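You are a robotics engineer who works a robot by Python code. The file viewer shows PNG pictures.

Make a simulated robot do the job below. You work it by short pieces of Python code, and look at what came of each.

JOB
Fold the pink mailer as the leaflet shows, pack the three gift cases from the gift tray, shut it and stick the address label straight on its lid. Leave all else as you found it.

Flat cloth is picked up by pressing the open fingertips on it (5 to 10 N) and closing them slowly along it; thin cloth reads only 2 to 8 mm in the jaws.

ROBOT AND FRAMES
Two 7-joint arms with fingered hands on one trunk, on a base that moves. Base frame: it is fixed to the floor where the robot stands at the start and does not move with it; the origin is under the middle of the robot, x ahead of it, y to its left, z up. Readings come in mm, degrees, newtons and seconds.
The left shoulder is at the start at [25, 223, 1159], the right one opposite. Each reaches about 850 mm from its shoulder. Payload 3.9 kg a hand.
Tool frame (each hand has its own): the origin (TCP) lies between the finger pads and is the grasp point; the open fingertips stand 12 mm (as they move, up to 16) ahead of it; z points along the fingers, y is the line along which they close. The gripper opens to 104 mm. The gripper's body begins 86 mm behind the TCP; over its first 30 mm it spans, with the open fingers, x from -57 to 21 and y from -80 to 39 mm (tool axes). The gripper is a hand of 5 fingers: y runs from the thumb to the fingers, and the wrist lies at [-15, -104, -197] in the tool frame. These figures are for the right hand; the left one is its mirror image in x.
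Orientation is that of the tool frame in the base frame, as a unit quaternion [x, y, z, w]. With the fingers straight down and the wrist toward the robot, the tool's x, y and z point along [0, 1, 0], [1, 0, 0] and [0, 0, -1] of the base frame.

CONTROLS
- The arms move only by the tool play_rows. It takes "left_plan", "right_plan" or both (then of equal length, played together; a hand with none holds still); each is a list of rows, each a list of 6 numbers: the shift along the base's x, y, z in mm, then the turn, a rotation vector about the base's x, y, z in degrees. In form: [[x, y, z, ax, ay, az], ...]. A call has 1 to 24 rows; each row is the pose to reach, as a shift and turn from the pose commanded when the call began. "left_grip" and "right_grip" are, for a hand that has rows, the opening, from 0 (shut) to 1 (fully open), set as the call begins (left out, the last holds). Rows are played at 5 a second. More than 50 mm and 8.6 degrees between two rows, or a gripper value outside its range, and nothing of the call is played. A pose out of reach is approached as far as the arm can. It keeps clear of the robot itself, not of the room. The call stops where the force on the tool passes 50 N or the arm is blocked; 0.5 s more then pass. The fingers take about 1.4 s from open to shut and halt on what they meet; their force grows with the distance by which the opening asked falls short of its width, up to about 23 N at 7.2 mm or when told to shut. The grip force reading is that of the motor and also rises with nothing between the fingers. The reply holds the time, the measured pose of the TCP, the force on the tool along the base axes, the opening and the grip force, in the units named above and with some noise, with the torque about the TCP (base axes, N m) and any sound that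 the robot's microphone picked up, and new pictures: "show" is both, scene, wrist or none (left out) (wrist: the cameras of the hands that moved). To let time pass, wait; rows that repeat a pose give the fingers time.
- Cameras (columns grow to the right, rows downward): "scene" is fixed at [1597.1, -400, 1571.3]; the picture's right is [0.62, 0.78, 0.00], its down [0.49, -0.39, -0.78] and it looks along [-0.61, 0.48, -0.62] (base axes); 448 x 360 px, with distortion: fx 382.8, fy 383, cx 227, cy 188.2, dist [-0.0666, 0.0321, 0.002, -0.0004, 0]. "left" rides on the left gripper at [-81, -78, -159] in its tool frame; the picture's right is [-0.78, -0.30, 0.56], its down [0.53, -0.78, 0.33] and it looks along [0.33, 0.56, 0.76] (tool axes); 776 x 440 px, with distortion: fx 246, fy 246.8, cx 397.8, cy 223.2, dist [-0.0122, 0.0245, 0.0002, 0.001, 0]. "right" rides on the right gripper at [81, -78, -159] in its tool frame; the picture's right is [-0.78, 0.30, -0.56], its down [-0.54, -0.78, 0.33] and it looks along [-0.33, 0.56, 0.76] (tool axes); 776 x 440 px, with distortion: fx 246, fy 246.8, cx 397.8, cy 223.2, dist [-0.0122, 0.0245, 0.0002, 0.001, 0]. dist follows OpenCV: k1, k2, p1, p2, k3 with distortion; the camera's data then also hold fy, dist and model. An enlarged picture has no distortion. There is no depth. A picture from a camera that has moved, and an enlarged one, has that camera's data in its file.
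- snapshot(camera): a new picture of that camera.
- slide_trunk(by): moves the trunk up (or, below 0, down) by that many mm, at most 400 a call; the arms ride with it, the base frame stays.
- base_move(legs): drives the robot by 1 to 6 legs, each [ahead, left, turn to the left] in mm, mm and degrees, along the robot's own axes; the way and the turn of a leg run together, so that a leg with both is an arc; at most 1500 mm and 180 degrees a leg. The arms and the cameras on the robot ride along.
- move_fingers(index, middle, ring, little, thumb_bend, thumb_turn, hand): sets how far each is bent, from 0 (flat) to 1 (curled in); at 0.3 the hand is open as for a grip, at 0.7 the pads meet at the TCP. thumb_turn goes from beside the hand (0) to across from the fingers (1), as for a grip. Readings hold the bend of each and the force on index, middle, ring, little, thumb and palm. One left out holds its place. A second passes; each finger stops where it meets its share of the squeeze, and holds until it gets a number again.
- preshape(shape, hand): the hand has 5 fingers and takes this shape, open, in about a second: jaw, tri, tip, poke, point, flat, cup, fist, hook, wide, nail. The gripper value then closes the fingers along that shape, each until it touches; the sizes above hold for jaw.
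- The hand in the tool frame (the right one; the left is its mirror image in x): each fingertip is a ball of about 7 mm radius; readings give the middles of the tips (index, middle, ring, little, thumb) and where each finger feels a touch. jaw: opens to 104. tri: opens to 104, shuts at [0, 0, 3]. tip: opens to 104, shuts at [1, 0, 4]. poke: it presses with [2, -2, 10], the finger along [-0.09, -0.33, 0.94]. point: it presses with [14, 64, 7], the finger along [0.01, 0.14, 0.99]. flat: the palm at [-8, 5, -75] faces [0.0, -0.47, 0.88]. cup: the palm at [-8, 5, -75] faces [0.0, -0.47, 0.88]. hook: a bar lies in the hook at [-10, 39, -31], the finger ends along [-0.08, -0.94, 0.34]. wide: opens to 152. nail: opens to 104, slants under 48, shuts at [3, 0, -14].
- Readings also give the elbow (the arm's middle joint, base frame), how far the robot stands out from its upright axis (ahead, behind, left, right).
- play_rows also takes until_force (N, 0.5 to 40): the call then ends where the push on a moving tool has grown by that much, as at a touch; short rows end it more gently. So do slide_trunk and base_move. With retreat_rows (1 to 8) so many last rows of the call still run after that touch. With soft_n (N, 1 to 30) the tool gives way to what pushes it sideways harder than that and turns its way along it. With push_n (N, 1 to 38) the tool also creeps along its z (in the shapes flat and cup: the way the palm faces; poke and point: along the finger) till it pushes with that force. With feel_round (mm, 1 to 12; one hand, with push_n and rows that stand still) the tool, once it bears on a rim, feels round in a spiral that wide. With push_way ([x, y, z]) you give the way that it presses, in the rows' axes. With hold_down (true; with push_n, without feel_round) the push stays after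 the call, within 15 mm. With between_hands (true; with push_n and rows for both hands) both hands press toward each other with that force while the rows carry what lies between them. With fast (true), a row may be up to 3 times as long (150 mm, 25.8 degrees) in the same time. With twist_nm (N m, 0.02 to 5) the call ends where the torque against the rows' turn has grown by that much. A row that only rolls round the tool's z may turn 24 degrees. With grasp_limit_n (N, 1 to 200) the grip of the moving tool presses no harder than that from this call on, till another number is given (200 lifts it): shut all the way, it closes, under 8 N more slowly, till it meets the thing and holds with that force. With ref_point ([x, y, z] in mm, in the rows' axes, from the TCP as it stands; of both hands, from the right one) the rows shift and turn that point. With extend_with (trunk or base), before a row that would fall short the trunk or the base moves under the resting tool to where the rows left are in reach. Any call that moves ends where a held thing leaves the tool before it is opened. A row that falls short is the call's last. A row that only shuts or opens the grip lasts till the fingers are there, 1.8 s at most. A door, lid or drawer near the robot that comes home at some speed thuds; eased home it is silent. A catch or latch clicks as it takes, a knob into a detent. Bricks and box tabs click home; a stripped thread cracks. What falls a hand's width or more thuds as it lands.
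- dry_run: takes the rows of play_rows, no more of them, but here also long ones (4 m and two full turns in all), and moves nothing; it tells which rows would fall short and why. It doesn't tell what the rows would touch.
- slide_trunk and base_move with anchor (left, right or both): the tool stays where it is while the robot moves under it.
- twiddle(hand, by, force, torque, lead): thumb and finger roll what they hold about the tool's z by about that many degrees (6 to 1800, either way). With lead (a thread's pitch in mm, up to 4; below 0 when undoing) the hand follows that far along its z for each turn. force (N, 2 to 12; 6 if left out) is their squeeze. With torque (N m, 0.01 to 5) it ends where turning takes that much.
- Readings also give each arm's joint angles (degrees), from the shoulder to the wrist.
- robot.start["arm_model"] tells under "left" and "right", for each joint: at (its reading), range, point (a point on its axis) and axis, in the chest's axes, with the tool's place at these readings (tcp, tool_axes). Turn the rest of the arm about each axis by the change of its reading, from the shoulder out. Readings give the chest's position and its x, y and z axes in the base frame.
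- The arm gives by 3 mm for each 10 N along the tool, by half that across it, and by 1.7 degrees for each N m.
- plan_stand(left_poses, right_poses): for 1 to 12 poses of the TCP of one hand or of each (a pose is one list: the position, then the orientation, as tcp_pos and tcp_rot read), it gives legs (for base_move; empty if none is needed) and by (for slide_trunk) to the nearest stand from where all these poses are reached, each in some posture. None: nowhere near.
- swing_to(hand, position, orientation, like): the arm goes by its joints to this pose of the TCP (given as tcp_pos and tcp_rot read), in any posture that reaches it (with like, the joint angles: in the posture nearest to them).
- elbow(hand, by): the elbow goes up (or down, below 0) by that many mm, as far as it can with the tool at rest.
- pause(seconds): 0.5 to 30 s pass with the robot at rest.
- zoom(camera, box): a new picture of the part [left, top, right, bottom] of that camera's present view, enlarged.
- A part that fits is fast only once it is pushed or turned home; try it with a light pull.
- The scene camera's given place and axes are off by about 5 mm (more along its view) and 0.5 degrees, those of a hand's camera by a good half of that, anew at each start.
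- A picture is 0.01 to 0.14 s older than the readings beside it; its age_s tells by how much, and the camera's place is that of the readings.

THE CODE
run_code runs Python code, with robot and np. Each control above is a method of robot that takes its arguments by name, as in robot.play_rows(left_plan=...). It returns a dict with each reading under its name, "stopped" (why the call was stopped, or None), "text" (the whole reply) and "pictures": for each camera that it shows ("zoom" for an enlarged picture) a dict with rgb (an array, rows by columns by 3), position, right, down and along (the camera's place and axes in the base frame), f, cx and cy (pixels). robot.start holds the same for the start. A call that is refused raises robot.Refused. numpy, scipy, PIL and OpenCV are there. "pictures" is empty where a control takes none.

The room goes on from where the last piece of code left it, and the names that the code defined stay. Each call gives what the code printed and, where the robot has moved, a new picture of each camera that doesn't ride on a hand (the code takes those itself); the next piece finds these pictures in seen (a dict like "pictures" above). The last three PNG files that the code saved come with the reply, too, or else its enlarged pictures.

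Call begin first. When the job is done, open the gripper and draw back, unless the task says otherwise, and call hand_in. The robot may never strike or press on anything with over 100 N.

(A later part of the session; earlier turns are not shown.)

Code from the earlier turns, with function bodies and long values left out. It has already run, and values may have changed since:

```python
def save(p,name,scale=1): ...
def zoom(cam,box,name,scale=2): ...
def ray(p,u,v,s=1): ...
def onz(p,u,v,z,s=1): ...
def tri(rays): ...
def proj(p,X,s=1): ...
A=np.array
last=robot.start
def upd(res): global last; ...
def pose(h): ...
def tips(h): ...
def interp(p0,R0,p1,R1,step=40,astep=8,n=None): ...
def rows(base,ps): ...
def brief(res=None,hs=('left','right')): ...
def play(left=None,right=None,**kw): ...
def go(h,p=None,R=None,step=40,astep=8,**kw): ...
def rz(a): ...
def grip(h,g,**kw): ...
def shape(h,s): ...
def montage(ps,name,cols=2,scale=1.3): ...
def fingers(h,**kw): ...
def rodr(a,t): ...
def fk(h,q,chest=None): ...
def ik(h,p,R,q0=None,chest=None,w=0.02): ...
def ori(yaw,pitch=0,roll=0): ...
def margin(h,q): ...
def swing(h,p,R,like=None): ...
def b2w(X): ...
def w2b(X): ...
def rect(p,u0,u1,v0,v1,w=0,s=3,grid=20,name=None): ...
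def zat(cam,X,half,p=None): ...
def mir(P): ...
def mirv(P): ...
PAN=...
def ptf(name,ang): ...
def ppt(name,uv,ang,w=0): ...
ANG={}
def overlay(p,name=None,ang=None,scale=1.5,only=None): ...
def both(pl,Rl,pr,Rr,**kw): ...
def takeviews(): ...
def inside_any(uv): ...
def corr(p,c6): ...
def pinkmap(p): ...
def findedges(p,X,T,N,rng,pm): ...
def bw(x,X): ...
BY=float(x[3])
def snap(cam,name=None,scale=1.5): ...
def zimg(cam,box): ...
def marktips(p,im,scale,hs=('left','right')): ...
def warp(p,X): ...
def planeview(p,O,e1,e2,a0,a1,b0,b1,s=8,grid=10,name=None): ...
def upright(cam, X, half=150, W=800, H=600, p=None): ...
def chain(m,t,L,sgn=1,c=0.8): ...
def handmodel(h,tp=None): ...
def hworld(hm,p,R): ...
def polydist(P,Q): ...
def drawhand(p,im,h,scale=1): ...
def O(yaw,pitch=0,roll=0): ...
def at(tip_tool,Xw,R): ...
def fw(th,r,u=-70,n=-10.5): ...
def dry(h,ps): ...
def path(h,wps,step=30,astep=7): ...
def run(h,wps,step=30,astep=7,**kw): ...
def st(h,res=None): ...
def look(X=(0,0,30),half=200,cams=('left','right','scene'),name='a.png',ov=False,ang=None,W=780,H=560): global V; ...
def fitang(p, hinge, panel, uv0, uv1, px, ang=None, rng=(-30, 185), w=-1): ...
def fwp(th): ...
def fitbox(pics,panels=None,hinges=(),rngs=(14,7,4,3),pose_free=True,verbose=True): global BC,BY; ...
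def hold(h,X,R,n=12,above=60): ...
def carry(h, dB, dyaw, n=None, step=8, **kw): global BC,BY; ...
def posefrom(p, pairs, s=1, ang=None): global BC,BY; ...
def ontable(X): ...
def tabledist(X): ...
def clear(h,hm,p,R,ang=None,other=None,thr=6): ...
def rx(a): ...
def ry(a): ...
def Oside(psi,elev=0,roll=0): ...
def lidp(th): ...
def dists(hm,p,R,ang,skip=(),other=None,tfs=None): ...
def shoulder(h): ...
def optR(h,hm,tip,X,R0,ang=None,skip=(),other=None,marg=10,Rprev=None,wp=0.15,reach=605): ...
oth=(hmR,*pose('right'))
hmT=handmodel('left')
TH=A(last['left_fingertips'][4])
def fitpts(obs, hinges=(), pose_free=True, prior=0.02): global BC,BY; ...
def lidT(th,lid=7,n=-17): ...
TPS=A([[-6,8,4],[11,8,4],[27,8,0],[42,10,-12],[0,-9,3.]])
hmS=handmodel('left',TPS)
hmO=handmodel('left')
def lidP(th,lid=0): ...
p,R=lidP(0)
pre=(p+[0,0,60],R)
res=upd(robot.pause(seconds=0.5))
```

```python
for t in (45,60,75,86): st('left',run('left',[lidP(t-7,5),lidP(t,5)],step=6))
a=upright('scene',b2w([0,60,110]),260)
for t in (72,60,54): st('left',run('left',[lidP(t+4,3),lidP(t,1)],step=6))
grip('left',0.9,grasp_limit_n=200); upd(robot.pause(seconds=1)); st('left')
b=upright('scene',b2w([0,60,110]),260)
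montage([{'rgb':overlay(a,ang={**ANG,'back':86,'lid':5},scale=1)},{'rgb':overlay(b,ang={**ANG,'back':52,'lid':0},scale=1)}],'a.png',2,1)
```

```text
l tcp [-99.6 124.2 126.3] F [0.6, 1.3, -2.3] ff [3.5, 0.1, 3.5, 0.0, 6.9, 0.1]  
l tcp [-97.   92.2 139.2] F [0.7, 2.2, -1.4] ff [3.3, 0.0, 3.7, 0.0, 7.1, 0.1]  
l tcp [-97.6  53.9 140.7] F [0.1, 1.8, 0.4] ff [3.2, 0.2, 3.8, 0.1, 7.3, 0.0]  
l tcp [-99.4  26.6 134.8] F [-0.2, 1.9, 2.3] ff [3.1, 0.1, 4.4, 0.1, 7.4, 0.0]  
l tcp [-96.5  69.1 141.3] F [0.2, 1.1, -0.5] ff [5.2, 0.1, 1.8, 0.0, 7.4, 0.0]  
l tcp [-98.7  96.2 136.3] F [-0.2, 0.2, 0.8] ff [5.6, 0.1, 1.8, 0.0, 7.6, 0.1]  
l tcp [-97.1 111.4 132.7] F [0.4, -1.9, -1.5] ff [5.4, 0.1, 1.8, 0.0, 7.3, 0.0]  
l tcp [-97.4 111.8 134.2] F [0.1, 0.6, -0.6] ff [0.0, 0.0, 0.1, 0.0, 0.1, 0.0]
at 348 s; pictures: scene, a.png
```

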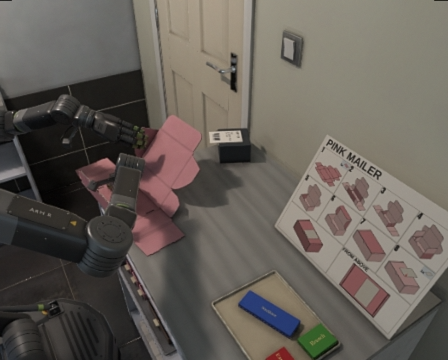

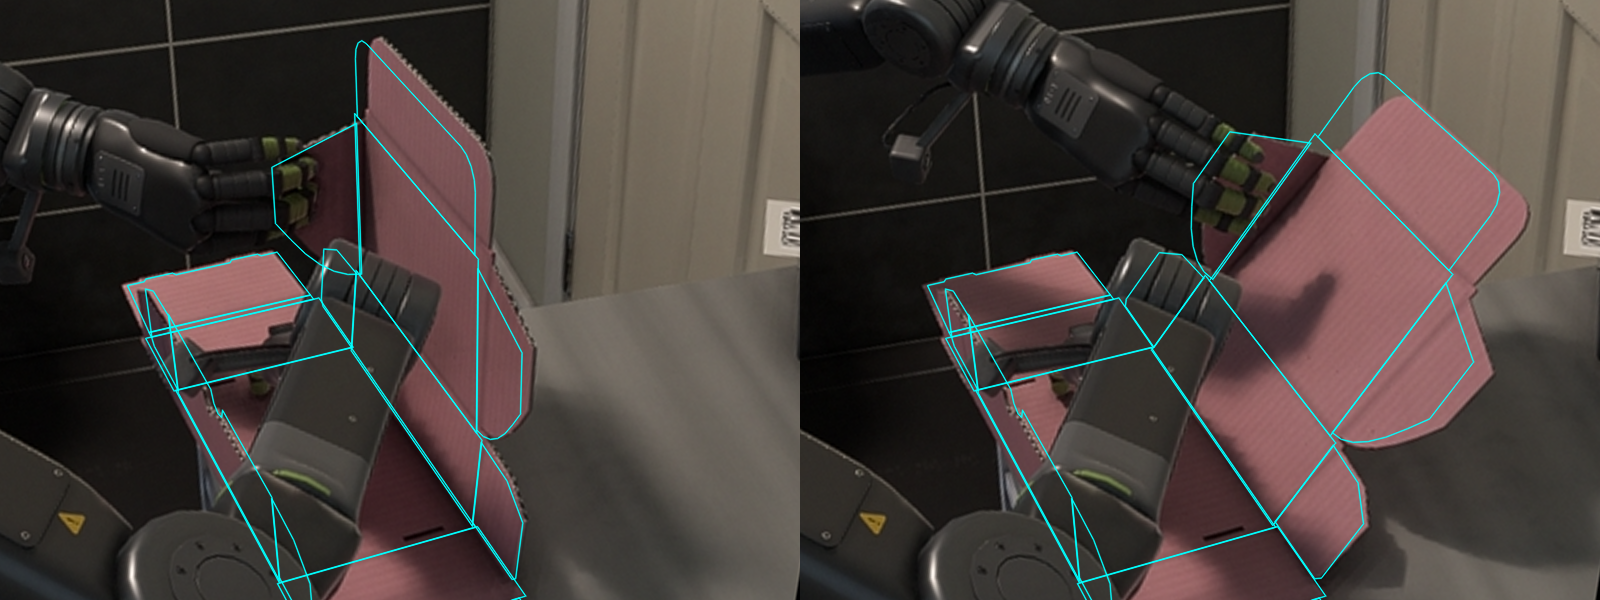

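```python
ANG.update(back=47,lid=0)
fitpts([(b,(677,289),'lid',(97.3,265.3)),(b,(537,152),'lid',(-97.3,265.3)),(b,(694,373),'dR',(156.8,237)),(b,(535,440),'lid',(97.3,138)),(b,(122,284),'iL',(-250.5,-60.8)),(b,(277,253),'iL',(-250.5,60.8))],('back','lid'))
hmO=handmodel('left'); MI=A(last['left_fingertips'][1]); print(last['left_fingertips'])
def dustP(d,dth=0):
    th=ANG['back']-dth
    X=b2w(ppt('dL',(-143,213),{**ANG,'back':th,'dL':d},8)); R=rz(BY)*rx(th+8)*ori(0,np.interp(d,[-30,20,86],[15,5,0])); return at(MI,X,R),R
for d,dt in ((86,0),(60,0),(30,3),(0,8),(-30,12)):
    p,R=dustP(d,dt); q,e=ik('left',p,R); print(d,w2b(p),np.round(q),round(e),clear('left',hmO,p,R,{'back':ANG['back']-dt,'dL':d},oth,thr=4))
for d,dt in ((86,0),(70,0),(55,0),(40,2),(25,4),(10,6),(-5,8)): st('left',run('left',[dustP(d,dt)],step=5))
look((-60,150,100),200,ov=True,ang={**ANG,'back':40,'dL':0},cams=('scene','left'))
```

```text
res [1.7 1.  1.8 2.5 2.4 2. ] [680.9 -90.1 793.6] 0.9 {'back': 46.3, 'lid': -3.2}
[[-6.0, 53.4, 5.0], [10.2, 52.9, 4.7], [27.9, 54.2, 1.4], [43.2, 53.3, -17.1], [-0.1, -54.4, 3.5]]
86 [-143.7  128.8  130.6] [ 36.  45. -39. 113.  48. -45. -56.] 0 indexM/dL:3 index/dL:1 middle/dL:1 ring/dL:3
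60 [-165.   131.8  127.9] [ 35.  49. -39. 111.  56. -40. -63.] 0 index/dL:0 middle/dL:1
30 [-185.4  148.9  112.5] [ 34.  47. -34. 104.  70. -42. -77.] 0 index/dL:-2 middle/dL:1
0 [-196.   174.4   83.8] [ 33.  38. -23.  90.  80. -53. -95.] 0 index/dL:-2 middle/dL:1
-30 [-193.6  196.4   51.1] [  36.   29.  -17.   74.   85.  -62. -109.] 0 index/dL:-2 middle/dL:1
l tcp [-144.4  127.5  130.7] F [-0.3, 0.1, 0.3] ff [0.1, 0.0, 0.1, 0.0, 0.0, 0.0]  
l tcp [-156.5  130.   129.8] F [0.2, -0.2, 0.4] ff [0.1, 0.0, 0.1, 0.1, 0.0, 0.0]  
l tcp [-167.1  133.3  125.9] F [0.8, -0.2, -0.1] ff [0.5, 0.1, 0.0, 0.0, 0.0, 0.0]  
l tcp [-180.5  143.   120.2] F [0.6, -0.1, -0.2] ff [0.9, 0.0, 0.1, 0.0, 0.0, 0.1]  
l tcp [-187.8  152.6  109. ] F [-0.4, 0.4, 0.9] ff [0.4, 0.0, 0.1, 0.1, 0.0, 0.0]  
l tcp [-194.9  166.3   95. ] F [-0.1, -1.1, -0.1] ff [0.0, 0.3, 0.0, 0.0, 0.0, 0.1]  
l tcp [-195.8  177.    79.4] F [0.3, -1.0, 0.5] ff [0.5, 0.0, 0.1, 0.0, 0.1, 0.1]
at 358 s; pictures: scene, a.png
```

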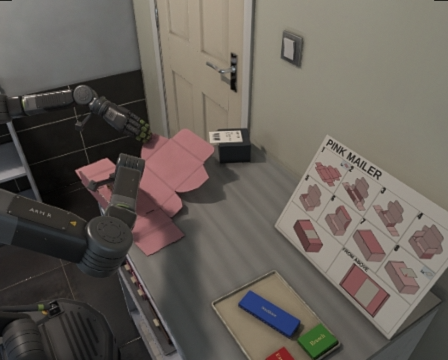

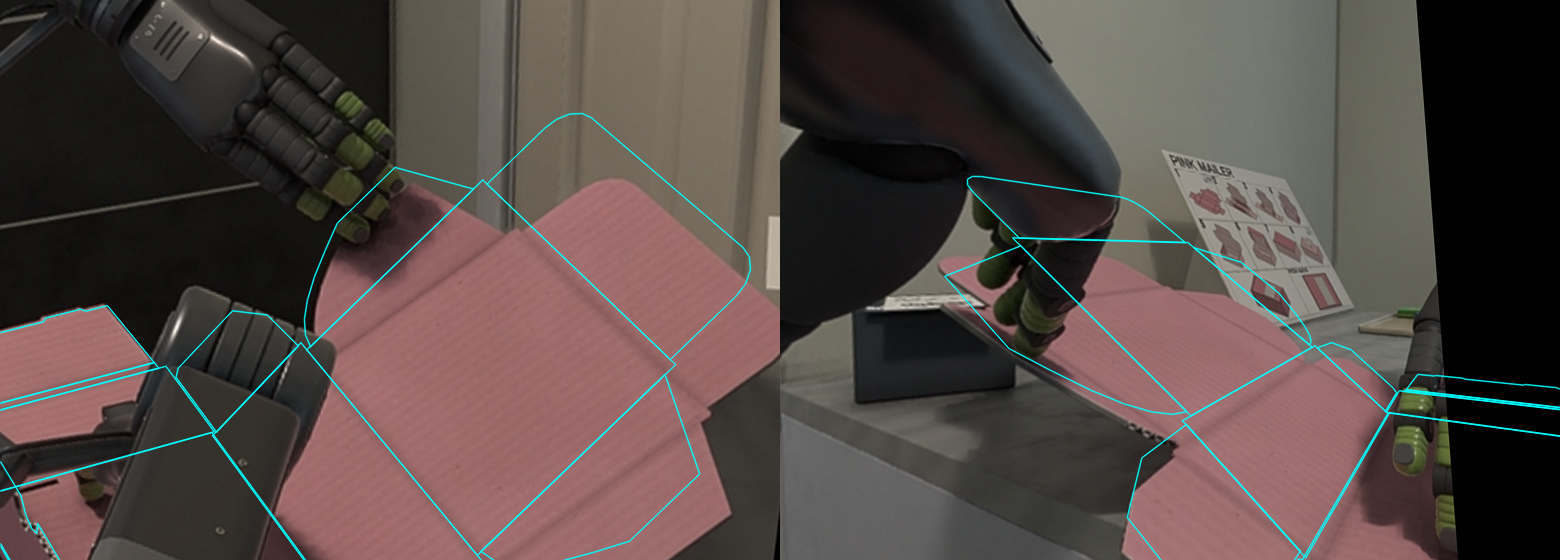

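```python
q=V['scene']; A0=dict(ANG); ANG.update(back=32,dL=12)
fitpts([(q,(711,412),'lid',(97.3,265.3)),(q,(519,231),'lid',(-97.3,265.3)),(q,(731,516),'dR',(156.8,237)),(q,(321,356),'lid',(-97.3,138)),(q,(408,180),'dL',(-156.8,237))],('back','lid','dL'),pose_free=False)
ANG.update(A0)
st('left',run('left',[dustP(25,4),dustP(55,0),dustP(75,-6)],step=6))
look((-60,150,100),200,ov=True,ang={**ANG,'back':43,'dL':30},cams=('scene','left'))
```

```text
res [1.4 1.8 0.9 0.5 3.2] [680.9 -90.1 793.6] 0.9 {'back': 31.3, 'lid': -8.5, 'dL': 25.1}
l tcp [-154.1  113.8  135.5] F [0.6, -0.4, -0.2] ff [0.1, 0.1, 0.0, 0.0, 0.1, 0.0]
at 363 s; pictures: scene, a.png
```

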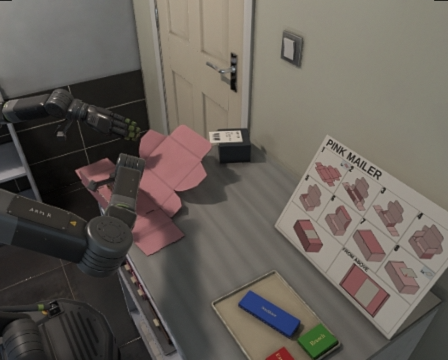

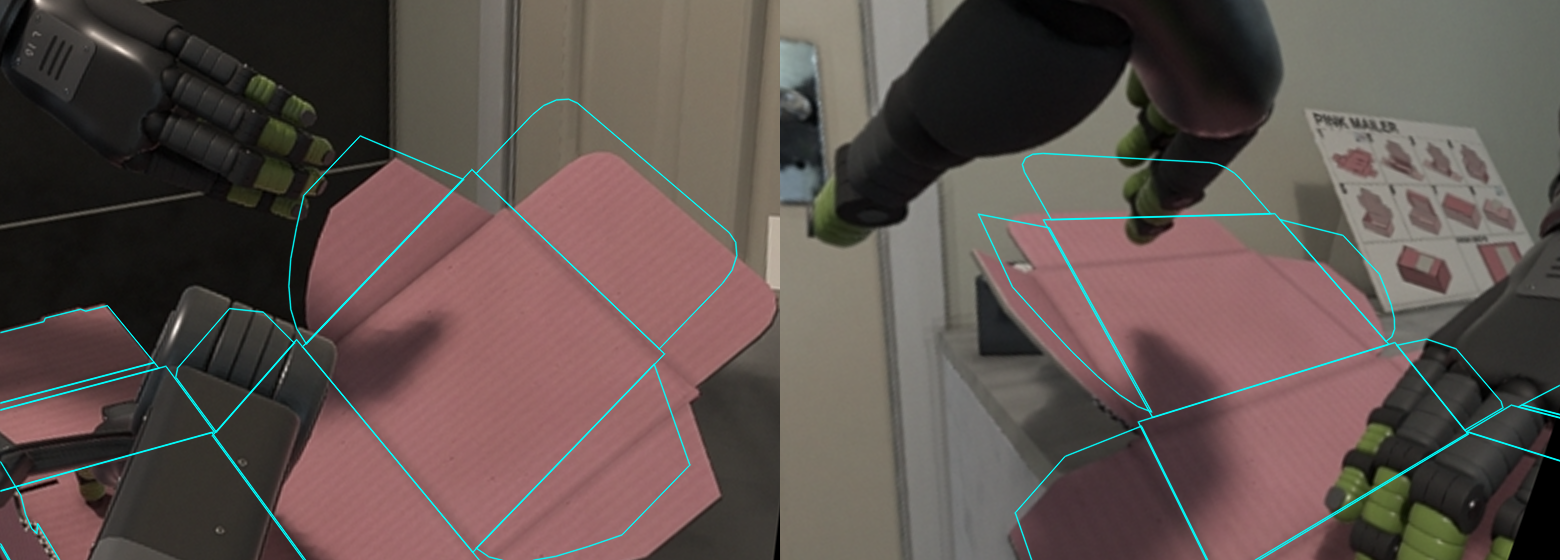

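```python
q=V['scene']; ANG.update(back=35,dL=35)
fitpts([(q,(700,392),'lid',(97.3,265.3)),(q,(503,207),'lid',(-97.3,265.3)),(q,(721,495),'dR',(156.8,237)),(q,(398,158),'dL',(-156.8,237)),(q,(330,209),'dL',(-156.8,193)),(q,(622,535),'dR',(156.8,193)),(V['left'],(972-780,252),'dL',(-156.8,237)),(V['left'],(1138-780,434),'back',(-105,135.5))],('back','lid','dL'),pose_free=False)
```

```text
res [ 2.5  0.6  2.8  1.7  3.  10.7  3.4  4.1] [680.9 -90.1 793.6] 0.9 {'back': 40.6, 'lid': -14.4, 'dL': 30.6}
at 363 s; pictures: none, as the robot has not moved
```

```python
ANG.update(back=38,lid=-8)
fitpts([(q,(700,392),'lid',(97.3,265.3)),(q,(503,207),'lid',(-97.3,265.3)),(q,(721,495),'dR',(156.8,237)),(q,(398,158),'dL',(-156.8,237)),(q,(330,209),'dL',(-156.8,193)),(V['left'],(972-780,252),'dL',(-156.8,237)),(V['left'],(1138-780,434),'back',(-105,135.5))],('back','lid','dL'),pose_free=False)
TW=A([[5.6,82.8,-15.3],[-10.7,83.4,-13.1],[-28.7,83.6,-17.5],[-45.7,77.7,-37.8],[0.3,-83.7,-14.4]]); hmW=handmodel('right',TW)
TJ=A([[6,59,3],[-11,59,4],[-28,60,0],[-43,57,-19],[0,-60,2.]]); hmJR=handmodel('right',TJ)
flatp=('base','oR','bR','iR')
def onflat(X): return min(polydist(PAN[k][3],X[None,:2])[0] for k in flatp)==0 and abs(X[1])<55 and X[0]<243
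sk=[(a,b) for a in('index','middle','ring','little','thumb','indexM','middleM','ringM','thumbM') for b in flatp+('table',)]
an={**ANG,'back':136,'lid':4}; tfs={k:ptf(k,an) for k in PAN}; out=[]
for nm,hm,T,w0 in (('wide',hmW,TW,-8),('jaw',hmJR,TJ,9)):
  for yaw in (100,120,140,160,180,200):
    for u in range(130,225,10):
        for v in range(-40,21,10):
            R=O(yaw); p=b2w([u,v,w0]); X=w2b(p+R.apply(T))
            if not(onflat(X[1]) and onflat(X[4])): continue
            out.append((round(dists(hm,p,R,an,sk,None,tfs).min()),nm,yaw,u,v))
out.sort(reverse=True); print([o for o in out if o[1]=='wide'][:8]); print([o for o in out if o[1]=='jaw'][:12])
```

```text
res [1.2 0.9 1.4 0.9 1.7 1.8 3.6] [680.9 -90.1 793.6] 0.9 {'back': 35.2, 'lid': -6.8, 'dL': 33.8}
[(-9, 'wide', 200, 160, 20), (-9, 'wide', 200, 150, 20), (-9, 'wide', 200, 140, 20), (-9, 'wide', 200, 130, 20), (-9, 'wide', 180, 150, 20), (-9, 'wide', 180, 150, 10), (-9, 'wide', 180, 140, 20), (-9, 'wide', 180, 140, 10)]
[(-7, 'jaw', 180, 180, 20), (-7, 'jaw', 180, 170, 20), (-7, 'jaw', 160, 180, 20), (-7, 'jaw', 160, 180, 0), (-7, 'jaw', 160, 170, 20), (-7, 'jaw', 160, 170, 0), (-7, 'jaw', 160, 160, 20), (-7, 'jaw', 160, 150, 20), (-7, 'jaw', 160, 140, 20), (-7, 'jaw', 160, 130, 20), (-8, 'jaw', 200, 180, 20), (-8, 'jaw', 200, 180, -10)]
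at 363 s; pictures: none, as the robot has not moved
```

```python
for nm,hm,w0,yaw,u,v in (('jaw',hmJR,9,180,180,0),('jaw',hmJR,9,120,205,0),('jaw',hmJR,9,100,205,0),('wide',hmW,-8,180,160,-20),('wide',hmW,-8,180,160,-35),('wide',hmW,-8,150,165,0)):
    print(nm,yaw,u,v,clear('right',hm,b2w([u,v,w0]),O(yaw),an,thr=8))
```

```text
jaw 180 180 0 index/base:7 middle/base:7 middleP/back:8 middleM/back:8 middleP/eBR:0 middleM/eBR:-1 ringP/eBR:1 ringM/eBR:-9 ring/eBR:-2 littleM/eBR:8 little/eBR:-4 indexP/dR:-8 indexM/dR:4 palm/dR:4 middleP/dR:-5 middleM/dR:-4 index/oR:-1 middle/oR:-2 ring/oR:2 thumb/iR:-1 index/table:1 middle/table:0 ring/table:4 thumb/table:1
jaw 120 205 0 indexM/eBR:-2 index/eBR:-5 index/oR:-1 middle/oR:2 index/bR:2 middle/bR:-2 index/iR:7 middle/iR:-2 ring/iR:2 thumb/iR:-1 index/table:1 middle/table:0 ring/table:4 thumb/table:1
jaw 100 205 0 index/oR:6 index/bR:1 index/iR:-1 middle/iR:-2 ring/iR:2 thumb/iR:-1 index/table:1 middle/table:0 ring/table:4 thumb/table:1
wide 180 160 -20 index/base:0 middle/base:-2 ring/base:2 ringP/back:-1 ringM/back:0 littleP/back:3 littleM/back:-7 little/back:-8 middleP/lid:1 middleM/lid:7 ringP/lid:-6 ringM/lid:-5 littleP/lid:8 littleM/lid:0 little/lid:1 ringP/eBR:3 ringM/eBR:5 littleP/eBR:1 littleM/eBR:-3 little/eBR:0 indexP/dR:-1 palm/dR:-14 middleP/dR:-9 ringP/dR:-9 ringM/dR:-4 littleP/dR:3 littleM/dR:2 little/dR:4 thumb/iR:-2 index/table:2 middle/table:0 ring/table:4 thumb/table:0
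wide 180 160 -35 index/base:0 middle/base:-2 ring/base:2 littleP/back:2 littleM/back:-2 little/back:0 ringP/lid:2 ringM/lid:5 littleP/lid:4 littleM/lid:-2 little/lid:0 littleP/eBR:3 littleM/eBR:0 little/eBR:4 palm/dR:-15 middleP/dR:-3 ringP/dR:-9 ringM/dR:5 littleP/dR:-9 littleM/dR:-8 little/dR:0 thumb/iR:-2 index/table:2 middle/table:0 ring/table:4 thumb/table:0
wide 150 165 0 index/base:0 middle/base:-2 ring/base:3 indexP/back:-1 indexM/back:-7 index/back:-6 middleM/back:-2 middle/back:-6 ring/back:0 indexP/lid:3 indexM/lid:4 indexP/eBR:-1 indexM/eBR:-1 index/eBR:4 middleM/eBR:1 middle/eBR:-1 ring/eBR:0 indexP/dR:2 indexM/dR:6 palm/dR:1 middle/oR:3 ring/oR:3 thumb/iR:-2 index/table:2 middle/table:0 ring/table:4 thumb/table:0
at 363 s; pictures: none, as the robot has not moved
```

```python
grip('left',1.0); upd(robot.pause(seconds=0.5)); hmL=handmodel('left'); IX=A(last['left_fingertips'][0]); MI=A(last['left_fingertips'][1])
def lidp(th,lid=None,n=-9.5,u=-62):
    lid=np.interp(th,[35,70],[-7,5]) if lid is None else lid
    R=Oside(np.interp(th,[35,55,90],[-2,-10,-18]),np.interp(th,[35,60],[-8,0]),np.interp(th,[35,60,90,140],[-28,-20,0,45]))
    X=b2w(ppt('lid',(u,np.interp(th,[35,90],[232,222])),{'back':th,'lid':lid},n))
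    return at(IX,X,R),R
for th in (35,45,55,70,88,110,125,138):
    p,R=lidp(th); q,e=ik('left',p,R,q0=[30,10,0,80,80,-70,20]); print(th,np.round(q),round(e),clear('left',hmL,p,R,{'back':th,'lid':np.interp(th,[35,70],[-7,5])},oth if th<90 else None))
for u in (-62,-100,-140,-190): print(u,clear('left',hmL,*lidp(35,n=-22,u=u)))
print(last['left_joint angles'])
```

```text
35 [ 30.   8.  -1.  78.  66. -67.  48.] 0 indexP/lid:-2 indexM/lid:-4 index/lid:0 indexP/dL:-3 indexM/dL:-4 palm/dL:-7
45 [ 27.   8.   1.  83.  72. -68.  46.] 0 indexP/lid:1 indexM/lid:-1 index/lid:0 indexP/dL:1 indexM/dL:0 palm/dL:-1
55 [ 24.   9.   3.  87.  78. -69.  43.] 0 indexP/lid:4 indexM/lid:3 index/lid:0 indexP/dL:5 indexM/dL:3 palm/dL:5
70 [ 17.   8.   5.  95.  84. -70.  36.] 0 indexM/lid:5 index/lid:0 middle/lid:3 ring/lid:5 littleM/lid:2 little/lid:3 indexM/dL:6 littleM/dL:3 little/dL:3
88 [ 11.   8.   7.  99.  90. -73.  21.] 0 index/lid:0 middle/lid:1 ringM/lid:5 ring/lid:2 littleM/lid:1 little/lid:1 ringM/dL:6 littleM/dL:1 little/dL:1
110 [  2.   4.  10. 102.  96. -76.  -5.] 0 index/lid:1 middle/lid:1 ringM/lid:4 ring/lid:1 littleM/lid:-1 little/lid:-1 ringM/dL:4 littleM/dL:-1 little/dL:-1
125 [ -2.   0.  13. 100. 100. -81. -25.] 0 index/lid:0 middle/lid:0 ringM/lid:3 ring/lid:0 littleM/lid:-2 little/lid:-2 ringM/dL:4 littleP/dL:5 littleM/dL:-2 little/dL:-2
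138 [ -3.  -2.  15.  96. 102. -86. -43.] 0 index/lid:0 middle/lid:0 ringP/lid:6 ringM/lid:2 ring/lid:-1 littleM/lid:-3 little/lid:-3 ringP/dL:6 ringM/dL:3 littleP/dL:4 littleM/dL:-3 little/dL:-3 wrist/iL:5
-62 palm/dL:0
-100 
-140 
-190 
[30.8, 48.8, -38.1, 118.0, 41.7, -38.7, -54.5]
at 364 s; pictures: scene
```

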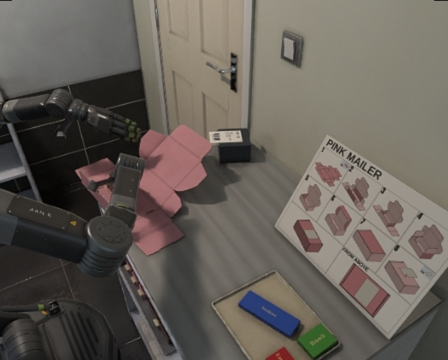

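```python
def lidp(th,lid=None,n=-9.5,u=-66):
    lid=np.interp(th,[35,70],[-7,5]) if lid is None else lid
    R=Oside(np.interp(th,[35,55,90],[-14,-20,-26]),np.interp(th,[35,60],[-8,0]),np.interp(th,[35,60,90,140],[-28,-20,0,42]))
    X=b2w(ppt('lid',(u,np.interp(th,[35,90],[228,220])),{'back':th,'lid':lid},n))
    return at(IX,X,R),R
def chk(h,wps,hm=None,ang=None,thr=4,oth=True,step=15):
    hm=hm or handmodel(h); o='right' if h=='left' else 'left'; ot=(handmodel(o),*pose(o)) if oth else None; prev=''
    ps_=path(h,wps,step,5)
    for i,(p,R) in enumerate(ps_):
        s=clear(h,hm,p,R,ang,ot,thr)
        if s and s!=prev: print('  ',i,'/',len(ps_),w2b(p),s)
        prev=s
    dry(h,path(h,wps,150,30))
p,R=pose('left'); w1=(b2w([-260,100,160]),R); w2=lidp(35,n=-25,u=-200); w3=lidp(35,n=-22,u=-66)
chk('left',[w1,w2,w3]); dry('left',[w1,w2,w3]+[lidp(t) for t in range(35,140,10)])
```

```text
every row is in reach
every row is in reach
at 364 s; pictures: scene
```

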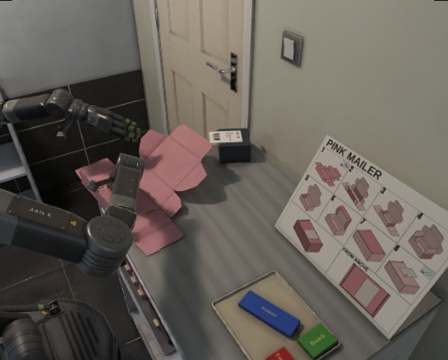

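```python
st('left',run('left',[w1,w2])); st('left',run('left',[w3],step=15)); print(last['left_joint angles'])
for t in (40,55,70,86): st('left',run('left',[lidp(max(t-7,35)),lidp(t)],step=6))
look((0,60,110),260,ov=True,ang={**ANG,'back':86,'lid':5},cams=('scene','left'))
```

```text
l tcp [-217.1  168.4   81.5] F [-0.4, 0.0, -0.4] ff [0.1, 0.0, 0.1, 0.1, 0.1, 0.0]  
l tcp [-82.6 164.6  85.1] F [-0.1, 0.1, 0.2] ff [0.1, 0.0, 0.0, 0.0, 0.1, 0.1]  
[44.7, 29.4, -41.9, 59.5, 120.1, -52.6, 26.9]
l tcp [-84.7 149.4 107.9] F [-0.6, -1.0, -0.2] ff [0.3, 0.0, 0.0, 0.0, 0.0, 0.1]  
l tcp [-90.6 114.2 137.4] F [0.0, 0.6, -0.4] ff [0.6, 0.0, 0.0, 0.1, 0.1, 0.0]  
l tcp [-89.3  69.1 153.5] F [0.1, 1.5, 0.8] ff [1.0, 0.1, 0.0, 0.0, 0.0, 0.0]  
l tcp [-94.1  29.4 149.8] F [-0.3, 0.9, 1.0] ff [1.0, 0.0, 0.0, 0.1, 0.0, 0.1]
at 382 s; pictures: scene, a.png
```

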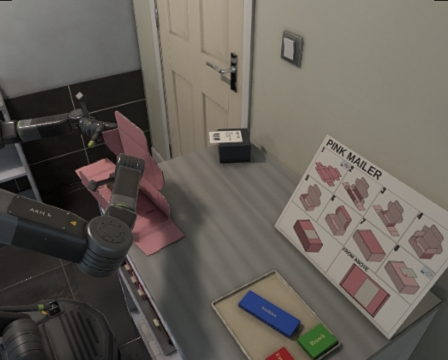

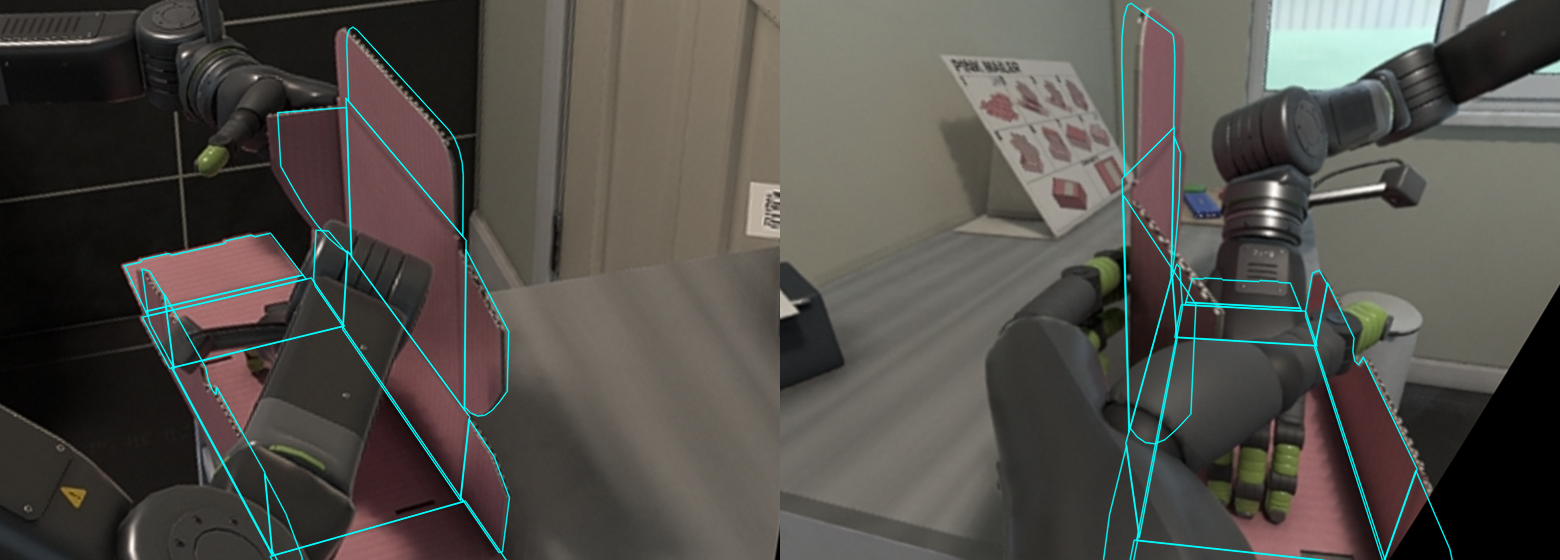

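```python
st('left',run('left',[lidp(t) for t in (75,65,55,48,42)],step=8))
ANG.update(back=52,lid=-3)
go('right',pose('right')[0]+[0,0,25],step=8); go('right',pose('right')[0]+[0,0,85],step=20)
shape('right','jaw'); w=[(b2w([205,-10,120]),O(140)),(b2w([205,0,75]),O(102))]; chk('right',w)
run('right',w); upd(robot.pause(seconds=0.5)); print(last['right_fingertips'])
hold('right',b2w([205,0,9]),O(102),n=20); print(last['right_touch'],w2b(tips('right')))
look((40,40,60),290,ov=True,cams=('scene','right'))
```

```text
l tcp [-85.8 145.8 111.4] F [-0.1, -0.4, 0.0] ff [0.0, 0.0, 0.1, 0.0, 0.1, 0.0]  
every row is in reach
[[6.8, 58.6, 3.5], [-10.3, 58.9, 3.8], [-28.0, 60.5, -0.1], [-43.3, 58.7, -19.3], [0.4, -60.1, 2.0]]
r tcp [203.6   2.    7.7] F [2.2, -3.6, 20.8] ff [0.5, 12.3, 0.0, 0.1, 8.6, 0.0]  
[[6.8, 58.0, 9.1], [-11.3, 57.9, 8.8], None, None, [-0.2, -61.0, 6.1]] [[186.1  57.5   6.2]
 [202.6  60.9   5.4]
 [219.   66.8   9.4]
 [234.4  67.6  28.6]
 [215.9 -57.1   5.1]]
at 399 s; pictures: scene, a.png
```

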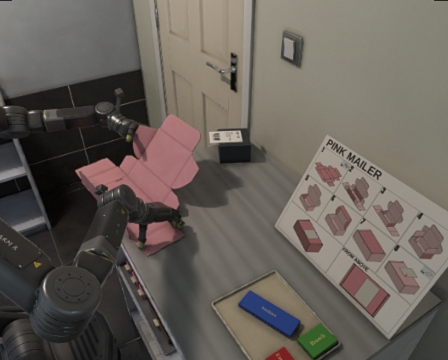

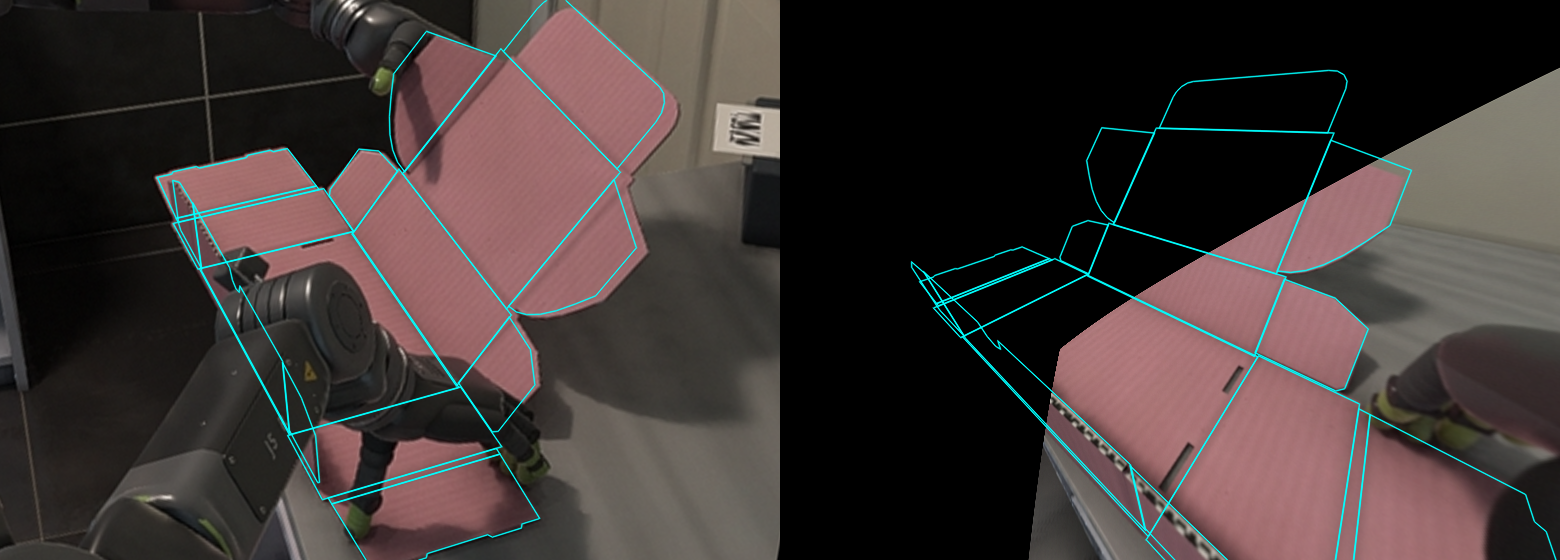

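```python
go('right',pose('right')[0]+[0,0,22],step=8); grip('right',0.85)
hold('right',b2w([205,-1,9]),O(102),n=20,above=20); print(w2b(tips('right')))
ANG.update(back=51,lid=-5)
for t in (55,70,85,100,115): st('left',run('left',[lidp(t-7),lidp(t)],step=6))
look((0,20,90),260,ov=True,ang={**ANG,'back':115,'lid':5},cams=('scene','left'))
```

```text
r tcp [205.7  -0.1  11.3] F [3.3, -2.7, 21.4] ff [0.0, 12.0, 0.0, 0.1, 9.8, 0.0]  
[[189.   48.8   8. ]
 [205.5  51.3   7.7]
 [220.5  56.6  12.1]
 [236.5  55.4  27.3]
 [216.7 -51.6   8.2]]
l tcp [-90.2 115.8 137.7] F [-1.1, 0.3, 0.1] ff [0.3, 0.0, 0.0, 0.0, 0.1, 0.1]  
l tcp [-89.7  68.8 150.5] F [0.0, 1.2, 0.4] ff [0.9, 0.0, 0.0, 0.1, 0.1, 0.0]  
l tcp [-94.9  30.3 151.1] F [-0.2, 1.3, -0.7] ff [0.2, 0.9, 0.0, 0.0, 0.0, 0.0]  
l tcp [-92.5  -8.2 138.3] F [-0.2, 1.5, 0.6] ff [0.0, 1.3, 0.0, 0.0, 0.0, 0.0]  
l tcp [-95.5 -40.5 116.6] F [0.7, 1.5, -0.1] ff [0.1, 1.0, 0.1, 0.0, 0.1, 0.0]
at 418 s; pictures: scene, a.png
```

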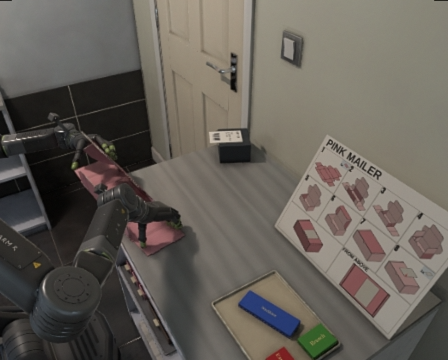

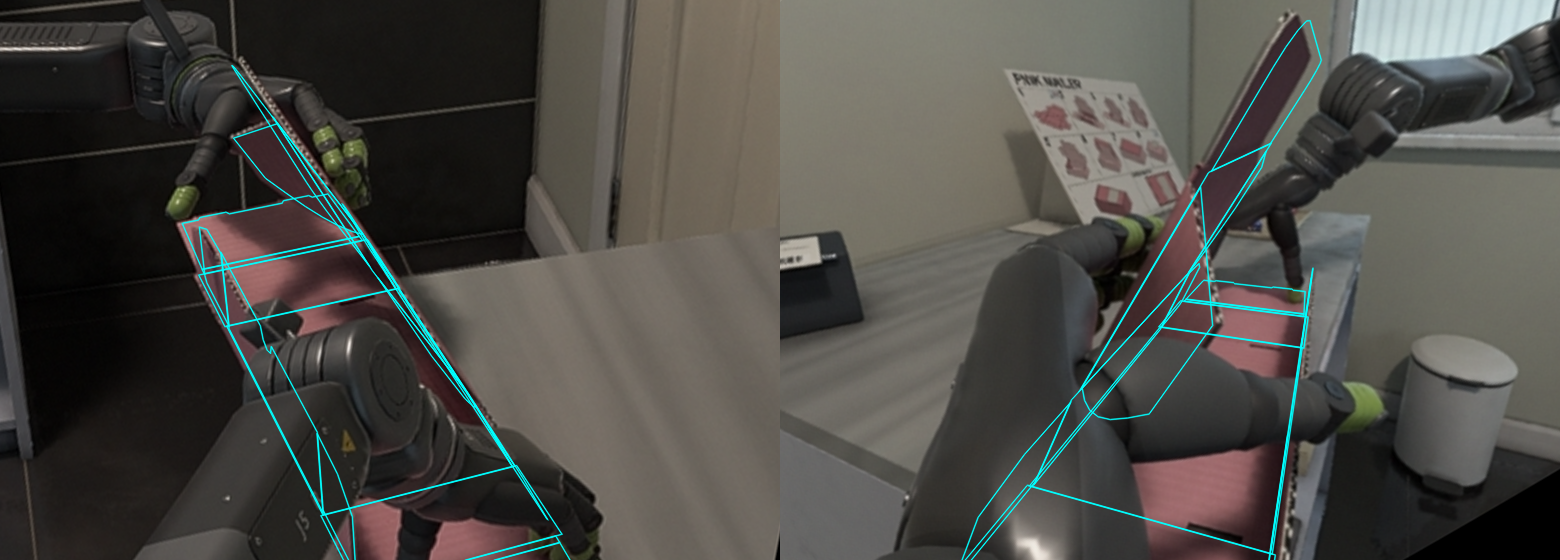

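```python
print(clear('right',handmodel('right'),*pose('right'),{'back':138,'lid':3},thr=12))
st('left',run('left',[lidp(122),lidp(130)],step=5)); st('right')
a=upright('scene',b2w([0,20,90]),260)
st('left',run('left',[lidp(t) for t in (120,110,100,90,80,72)],step=8)); upd(robot.pause(seconds=1))
b=upright('scene',b2w([0,20,110]),260); c=upright('left',b2w([0,20,110]),260); d=upright('right',b2w([100,40,60]),160)
an={**ANG,'back':87,'lid':-3}
montage([{'rgb':overlay(a,ang={**ANG,'back':131,'lid':2},scale=1)}]+[{'rgb':overlay(x,ang=an,scale=1)} for x in (b,c,d)],'a.png',2,1)
```

```text
indexM/eBR:11 index/eBR:11 index/oR:4 index/bR:0 index/iR:0 middle/iR:1 ring/iR:4 thumb/iR:-3 index/table:2 middle/table:3 ring/table:6 thumb/table:-1
l tcp [-94.1 -70.1  85.4] F [-0.7, 1.5, 0.4] ff [0.0, 0.7, 0.9, 0.1, 0.1, 0.0]  
r tcp [202.4  -0.8   9.9] F [1.1, 0.7, 19.7] ff [0.2, 8.9, 0.1, 0.0, 10.2, 0.0]  
l tcp [-90.5  64.2 153.5] F [0.0, -0.5, -0.2] ff [0.0, 0.0, 0.0, 0.1, 0.4, 0.0]
at 427 s; pictures: scene, a.png
```

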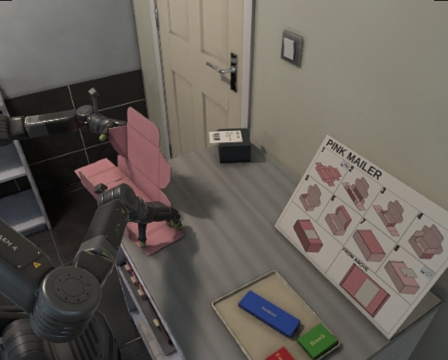

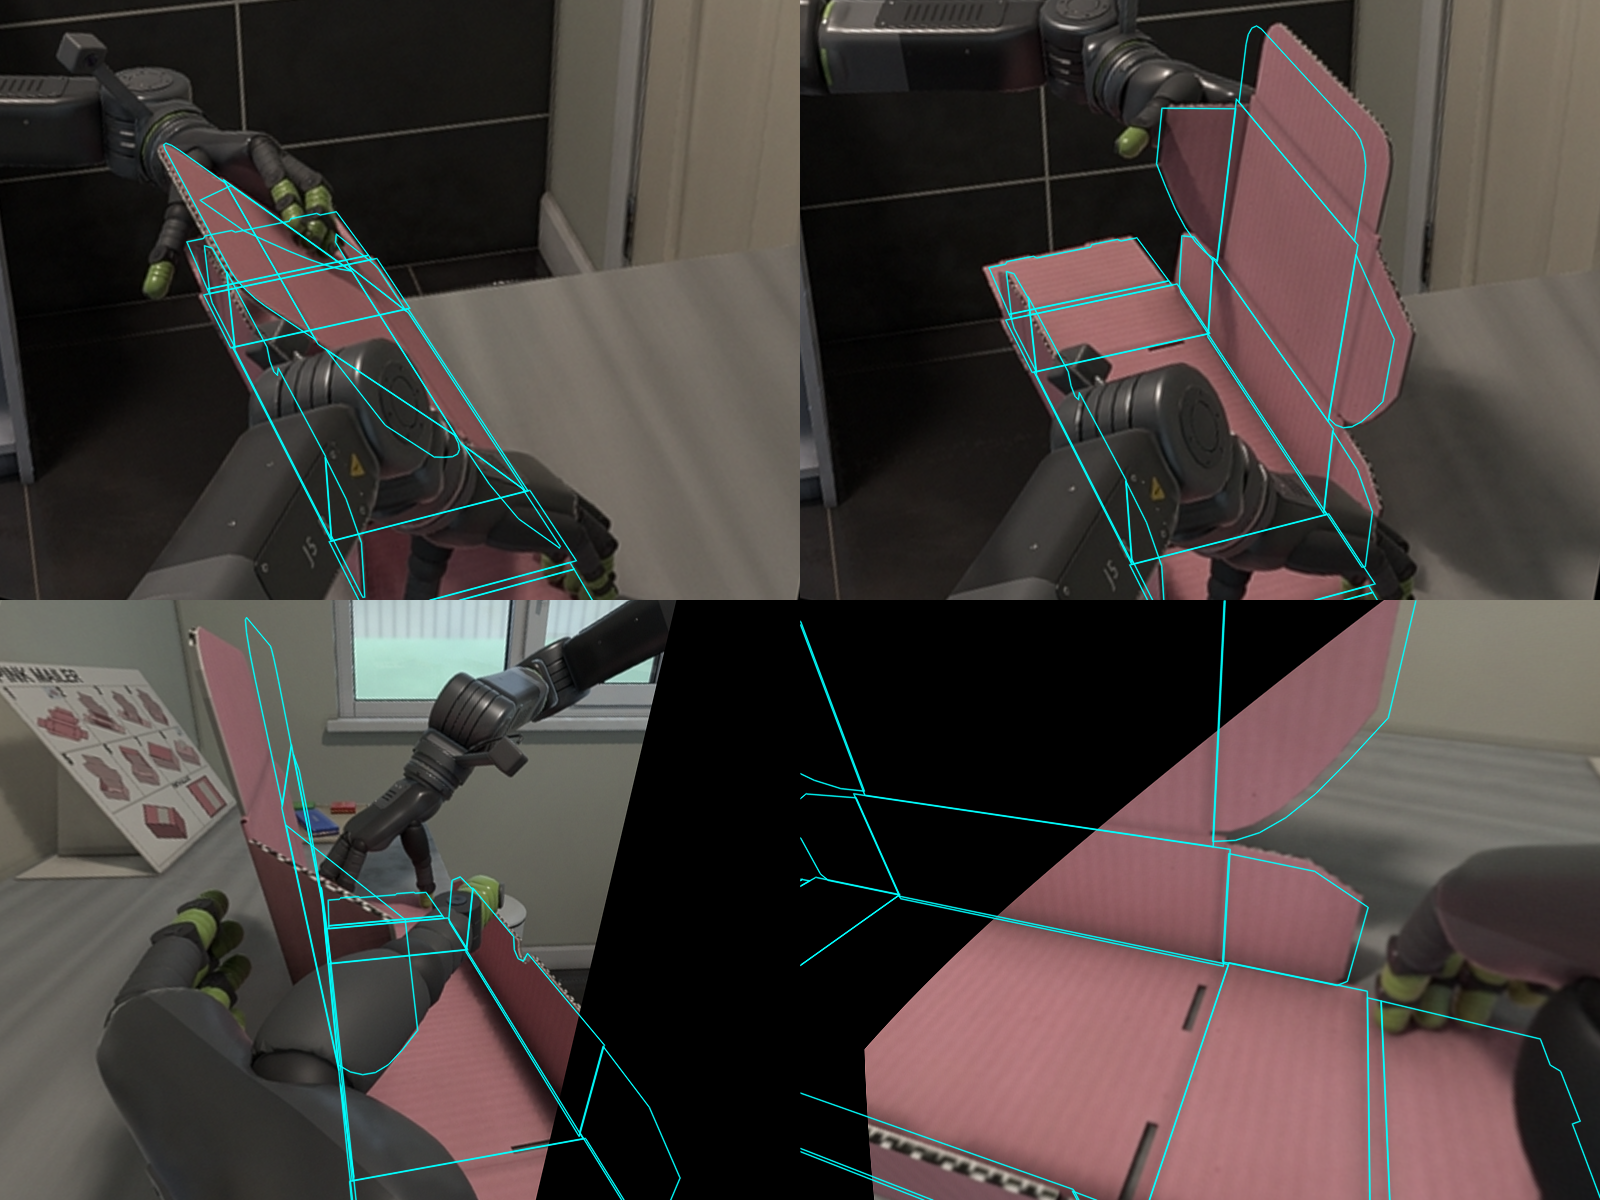

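```python
st('left',run('left',[lidp(82,lid=0,n=-16),lidp(82,lid=0,n=-16,u=-180)],step=12)); upd(robot.pause(seconds=1))
b=upright('scene',b2w([0,20,110]),260); c=upright('left',b2w([0,20,110]),200)
an={**ANG,'back':85,'lid':-3}
montage([{'rgb':overlay(x,ang=an,scale=1)} for x in (b,c)],'a.png',2,1)
```

```text
l tcp [-207.4   53.8  149.6] F [-0.3, 0.7, 0.3] ff [0.0, 0.0, 0.1, 0.0, 0.0, 0.1]
at 431 s; pictures: scene, a.png
```

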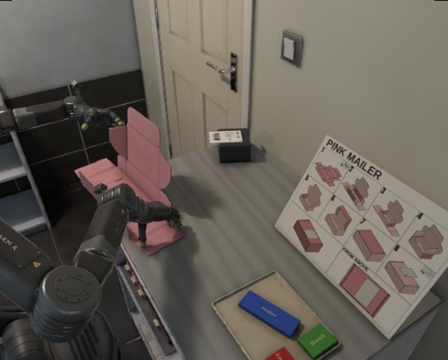

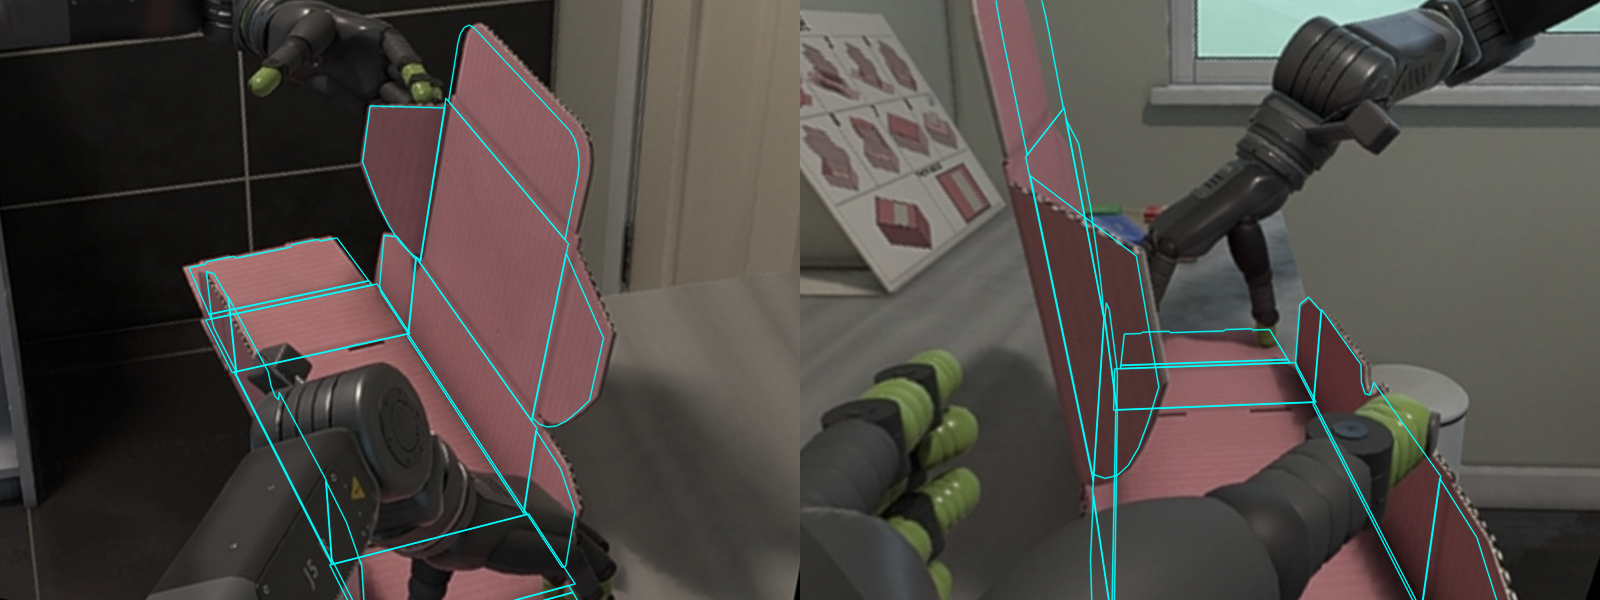

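```python
ANG.update(back=82,lid=-2,dL=38)
fitpts([(b,(580,235),'lid',(97.3,265.3)),(b,(452,96),'lid',(-97.3,265.3)),(b,(614,326),'dR',(156.8,237)),(b,(369,104),'dL',(-156.8,237)),(b,(360,161),'dL',(-156.8,193)),(b,(183,267),'iL',(-250.5,-60.8)),(b,(333,237),'iL',(-250.5,60.8)),(b,(407,331),'base',(-107.5,66.6)),
 (c,(1143-800,250),'dL',(-156.8,237)),(c,(1166-800,385),'dL',(-156.8,193)),(c,(1004-800,163),'lid',(-97.3,265.3)),(c,(1080-800,487),'back',(-105,135.5)),(c,(1308-800,296),'eFR',(142,-131))],('back','lid','dL','front'))
TP5=A([[-6,33,4],[11,33,4],[27,34,0],[42,36,-12],[0,-34,4.]]); hm5=handmodel('left',TP5)
def forkP(psi,dn=0,dw=0):
    X=b2w(ppt('lid',(-88,222+dw),ANG,-9.5-dn)); R=rz(BY)*rx(ANG['back']+ANG['lid']-90)*ori(psi,28); return at(TP5[0],X,R),R
for psi,d in ((60,40),(45,30),(30,15),(15,0),(0,-15),(-8,-22)):
    p,R=forkP(psi); Rk,t=ptf('lid',ANG); T=(w2b(p+R.apply(TP5[4]))-t)@Rk
    print(psi,T,clear('left',hm5,p,R,{'dL':d}))
```

```text
res [1.3 1.3 3.  1.  0.3 1.5 1.4 0.7 1.  1.3 1.1 4.  1. ] [678.5 -87.4 793.6] 2.1 {'back': 82.5, 'lid': -1.6, 'dL': 41.1, 'front': 83.2}
60 [-122.8  190.5   38.7] indexP/lid:-8 indexM/lid:-7 index/lid:0 middleP/lid:5 indexP/tuck:-8 indexM/tuck:-7 indexP/dL:-1 indexM/dL:-1 index/dL:5 thumb/dL:5
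45 [-134.1  190.5   28.1] indexP/lid:-7 indexM/lid:-6 index/lid:0 indexP/tuck:-7 indexM/tuck:-6 indexP/dL:-2 indexM/dL:-1 index/dL:5 thumbM/dL:-1 thumb/dL:-3
30 [-142.2  190.5   14.9] indexP/lid:-6 indexM/lid:-5 index/lid:0 indexP/tuck:-5 indexM/tuck:-4 indexP/dL:-2 indexM/dL:-1 index/dL:4 thumbM/dL:-4 thumb/dL:-5
15 [-146.7  190.5    0. ] indexP/lid:-4 indexM/lid:-3 index/lid:0 indexP/tuck:-3 indexM/tuck:-2 indexP/dL:-1 indexM/dL:-1 index/dL:4 thumbM/dL:-6 thumb/dL:-8
0 [-147.2  190.5  -15.5] indexP/lid:-2 indexM/lid:-1 index/lid:0 indexP/tuck:-2 indexM/tuck:-1 indexP/dL:0 indexM/dL:0 index/dL:4 thumbM/dL:-5 thumb/dL:-9
-8 [-145.7  190.5  -23.7] indexP/lid:-1 indexM/lid:-1 index/lid:0 indexP/tuck:-1 indexM/tuck:0 indexP/dL:1 indexM/dL:1 index/dL:4 thumbM/dL:-4 thumb/dL:-8
at 431 s; pictures: none, as the robot has not moved
```

```python
def fk2(psi,up=0): 
    p,R=forkP(psi,np.interp(psi,[-10,60],[0,12]),8); return p+[0,0,up],R
p,R=pose('left'); w=[(p+[-40,-20,60],R),(b2w([-200,30,290]),fk2(60)[1]),fk2(60,90),fk2(60)]
grip('left',0.62); chk('left',w); dry('left',w+[fk2(t) for t in (45,30,15,0,-10)])
```

```text
29 / 37 [-120.1   78.3  245.7] index/tuck:4
   30 / 37 [-108.7   85.2  239.4] index/tuck:3
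   32 / 37 [-108.7   85.2  209.4] indexP/tuck:3 indexM/tuck:1
   33 / 37 [-108.7   85.2  194.4] indexP/tuck:-3 indexM/tuck:0 thumb/dL:1
   34 / 37 [-108.7   85.2  179.4] indexP/tuck:-5 indexM/tuck:2 thumb/dL:0
   35 / 37 [-108.7   85.2  164.4] indexP/tuck:-5 thumbM/dL:0 thumb/dL:-2
   36 / 37 [-108.7   85.2  149.4] indexP/tuck:-4 thumbM/dL:-2 thumb/dL:-4
every row is in reach
every row is in reach
at 433 s; pictures: scene
```

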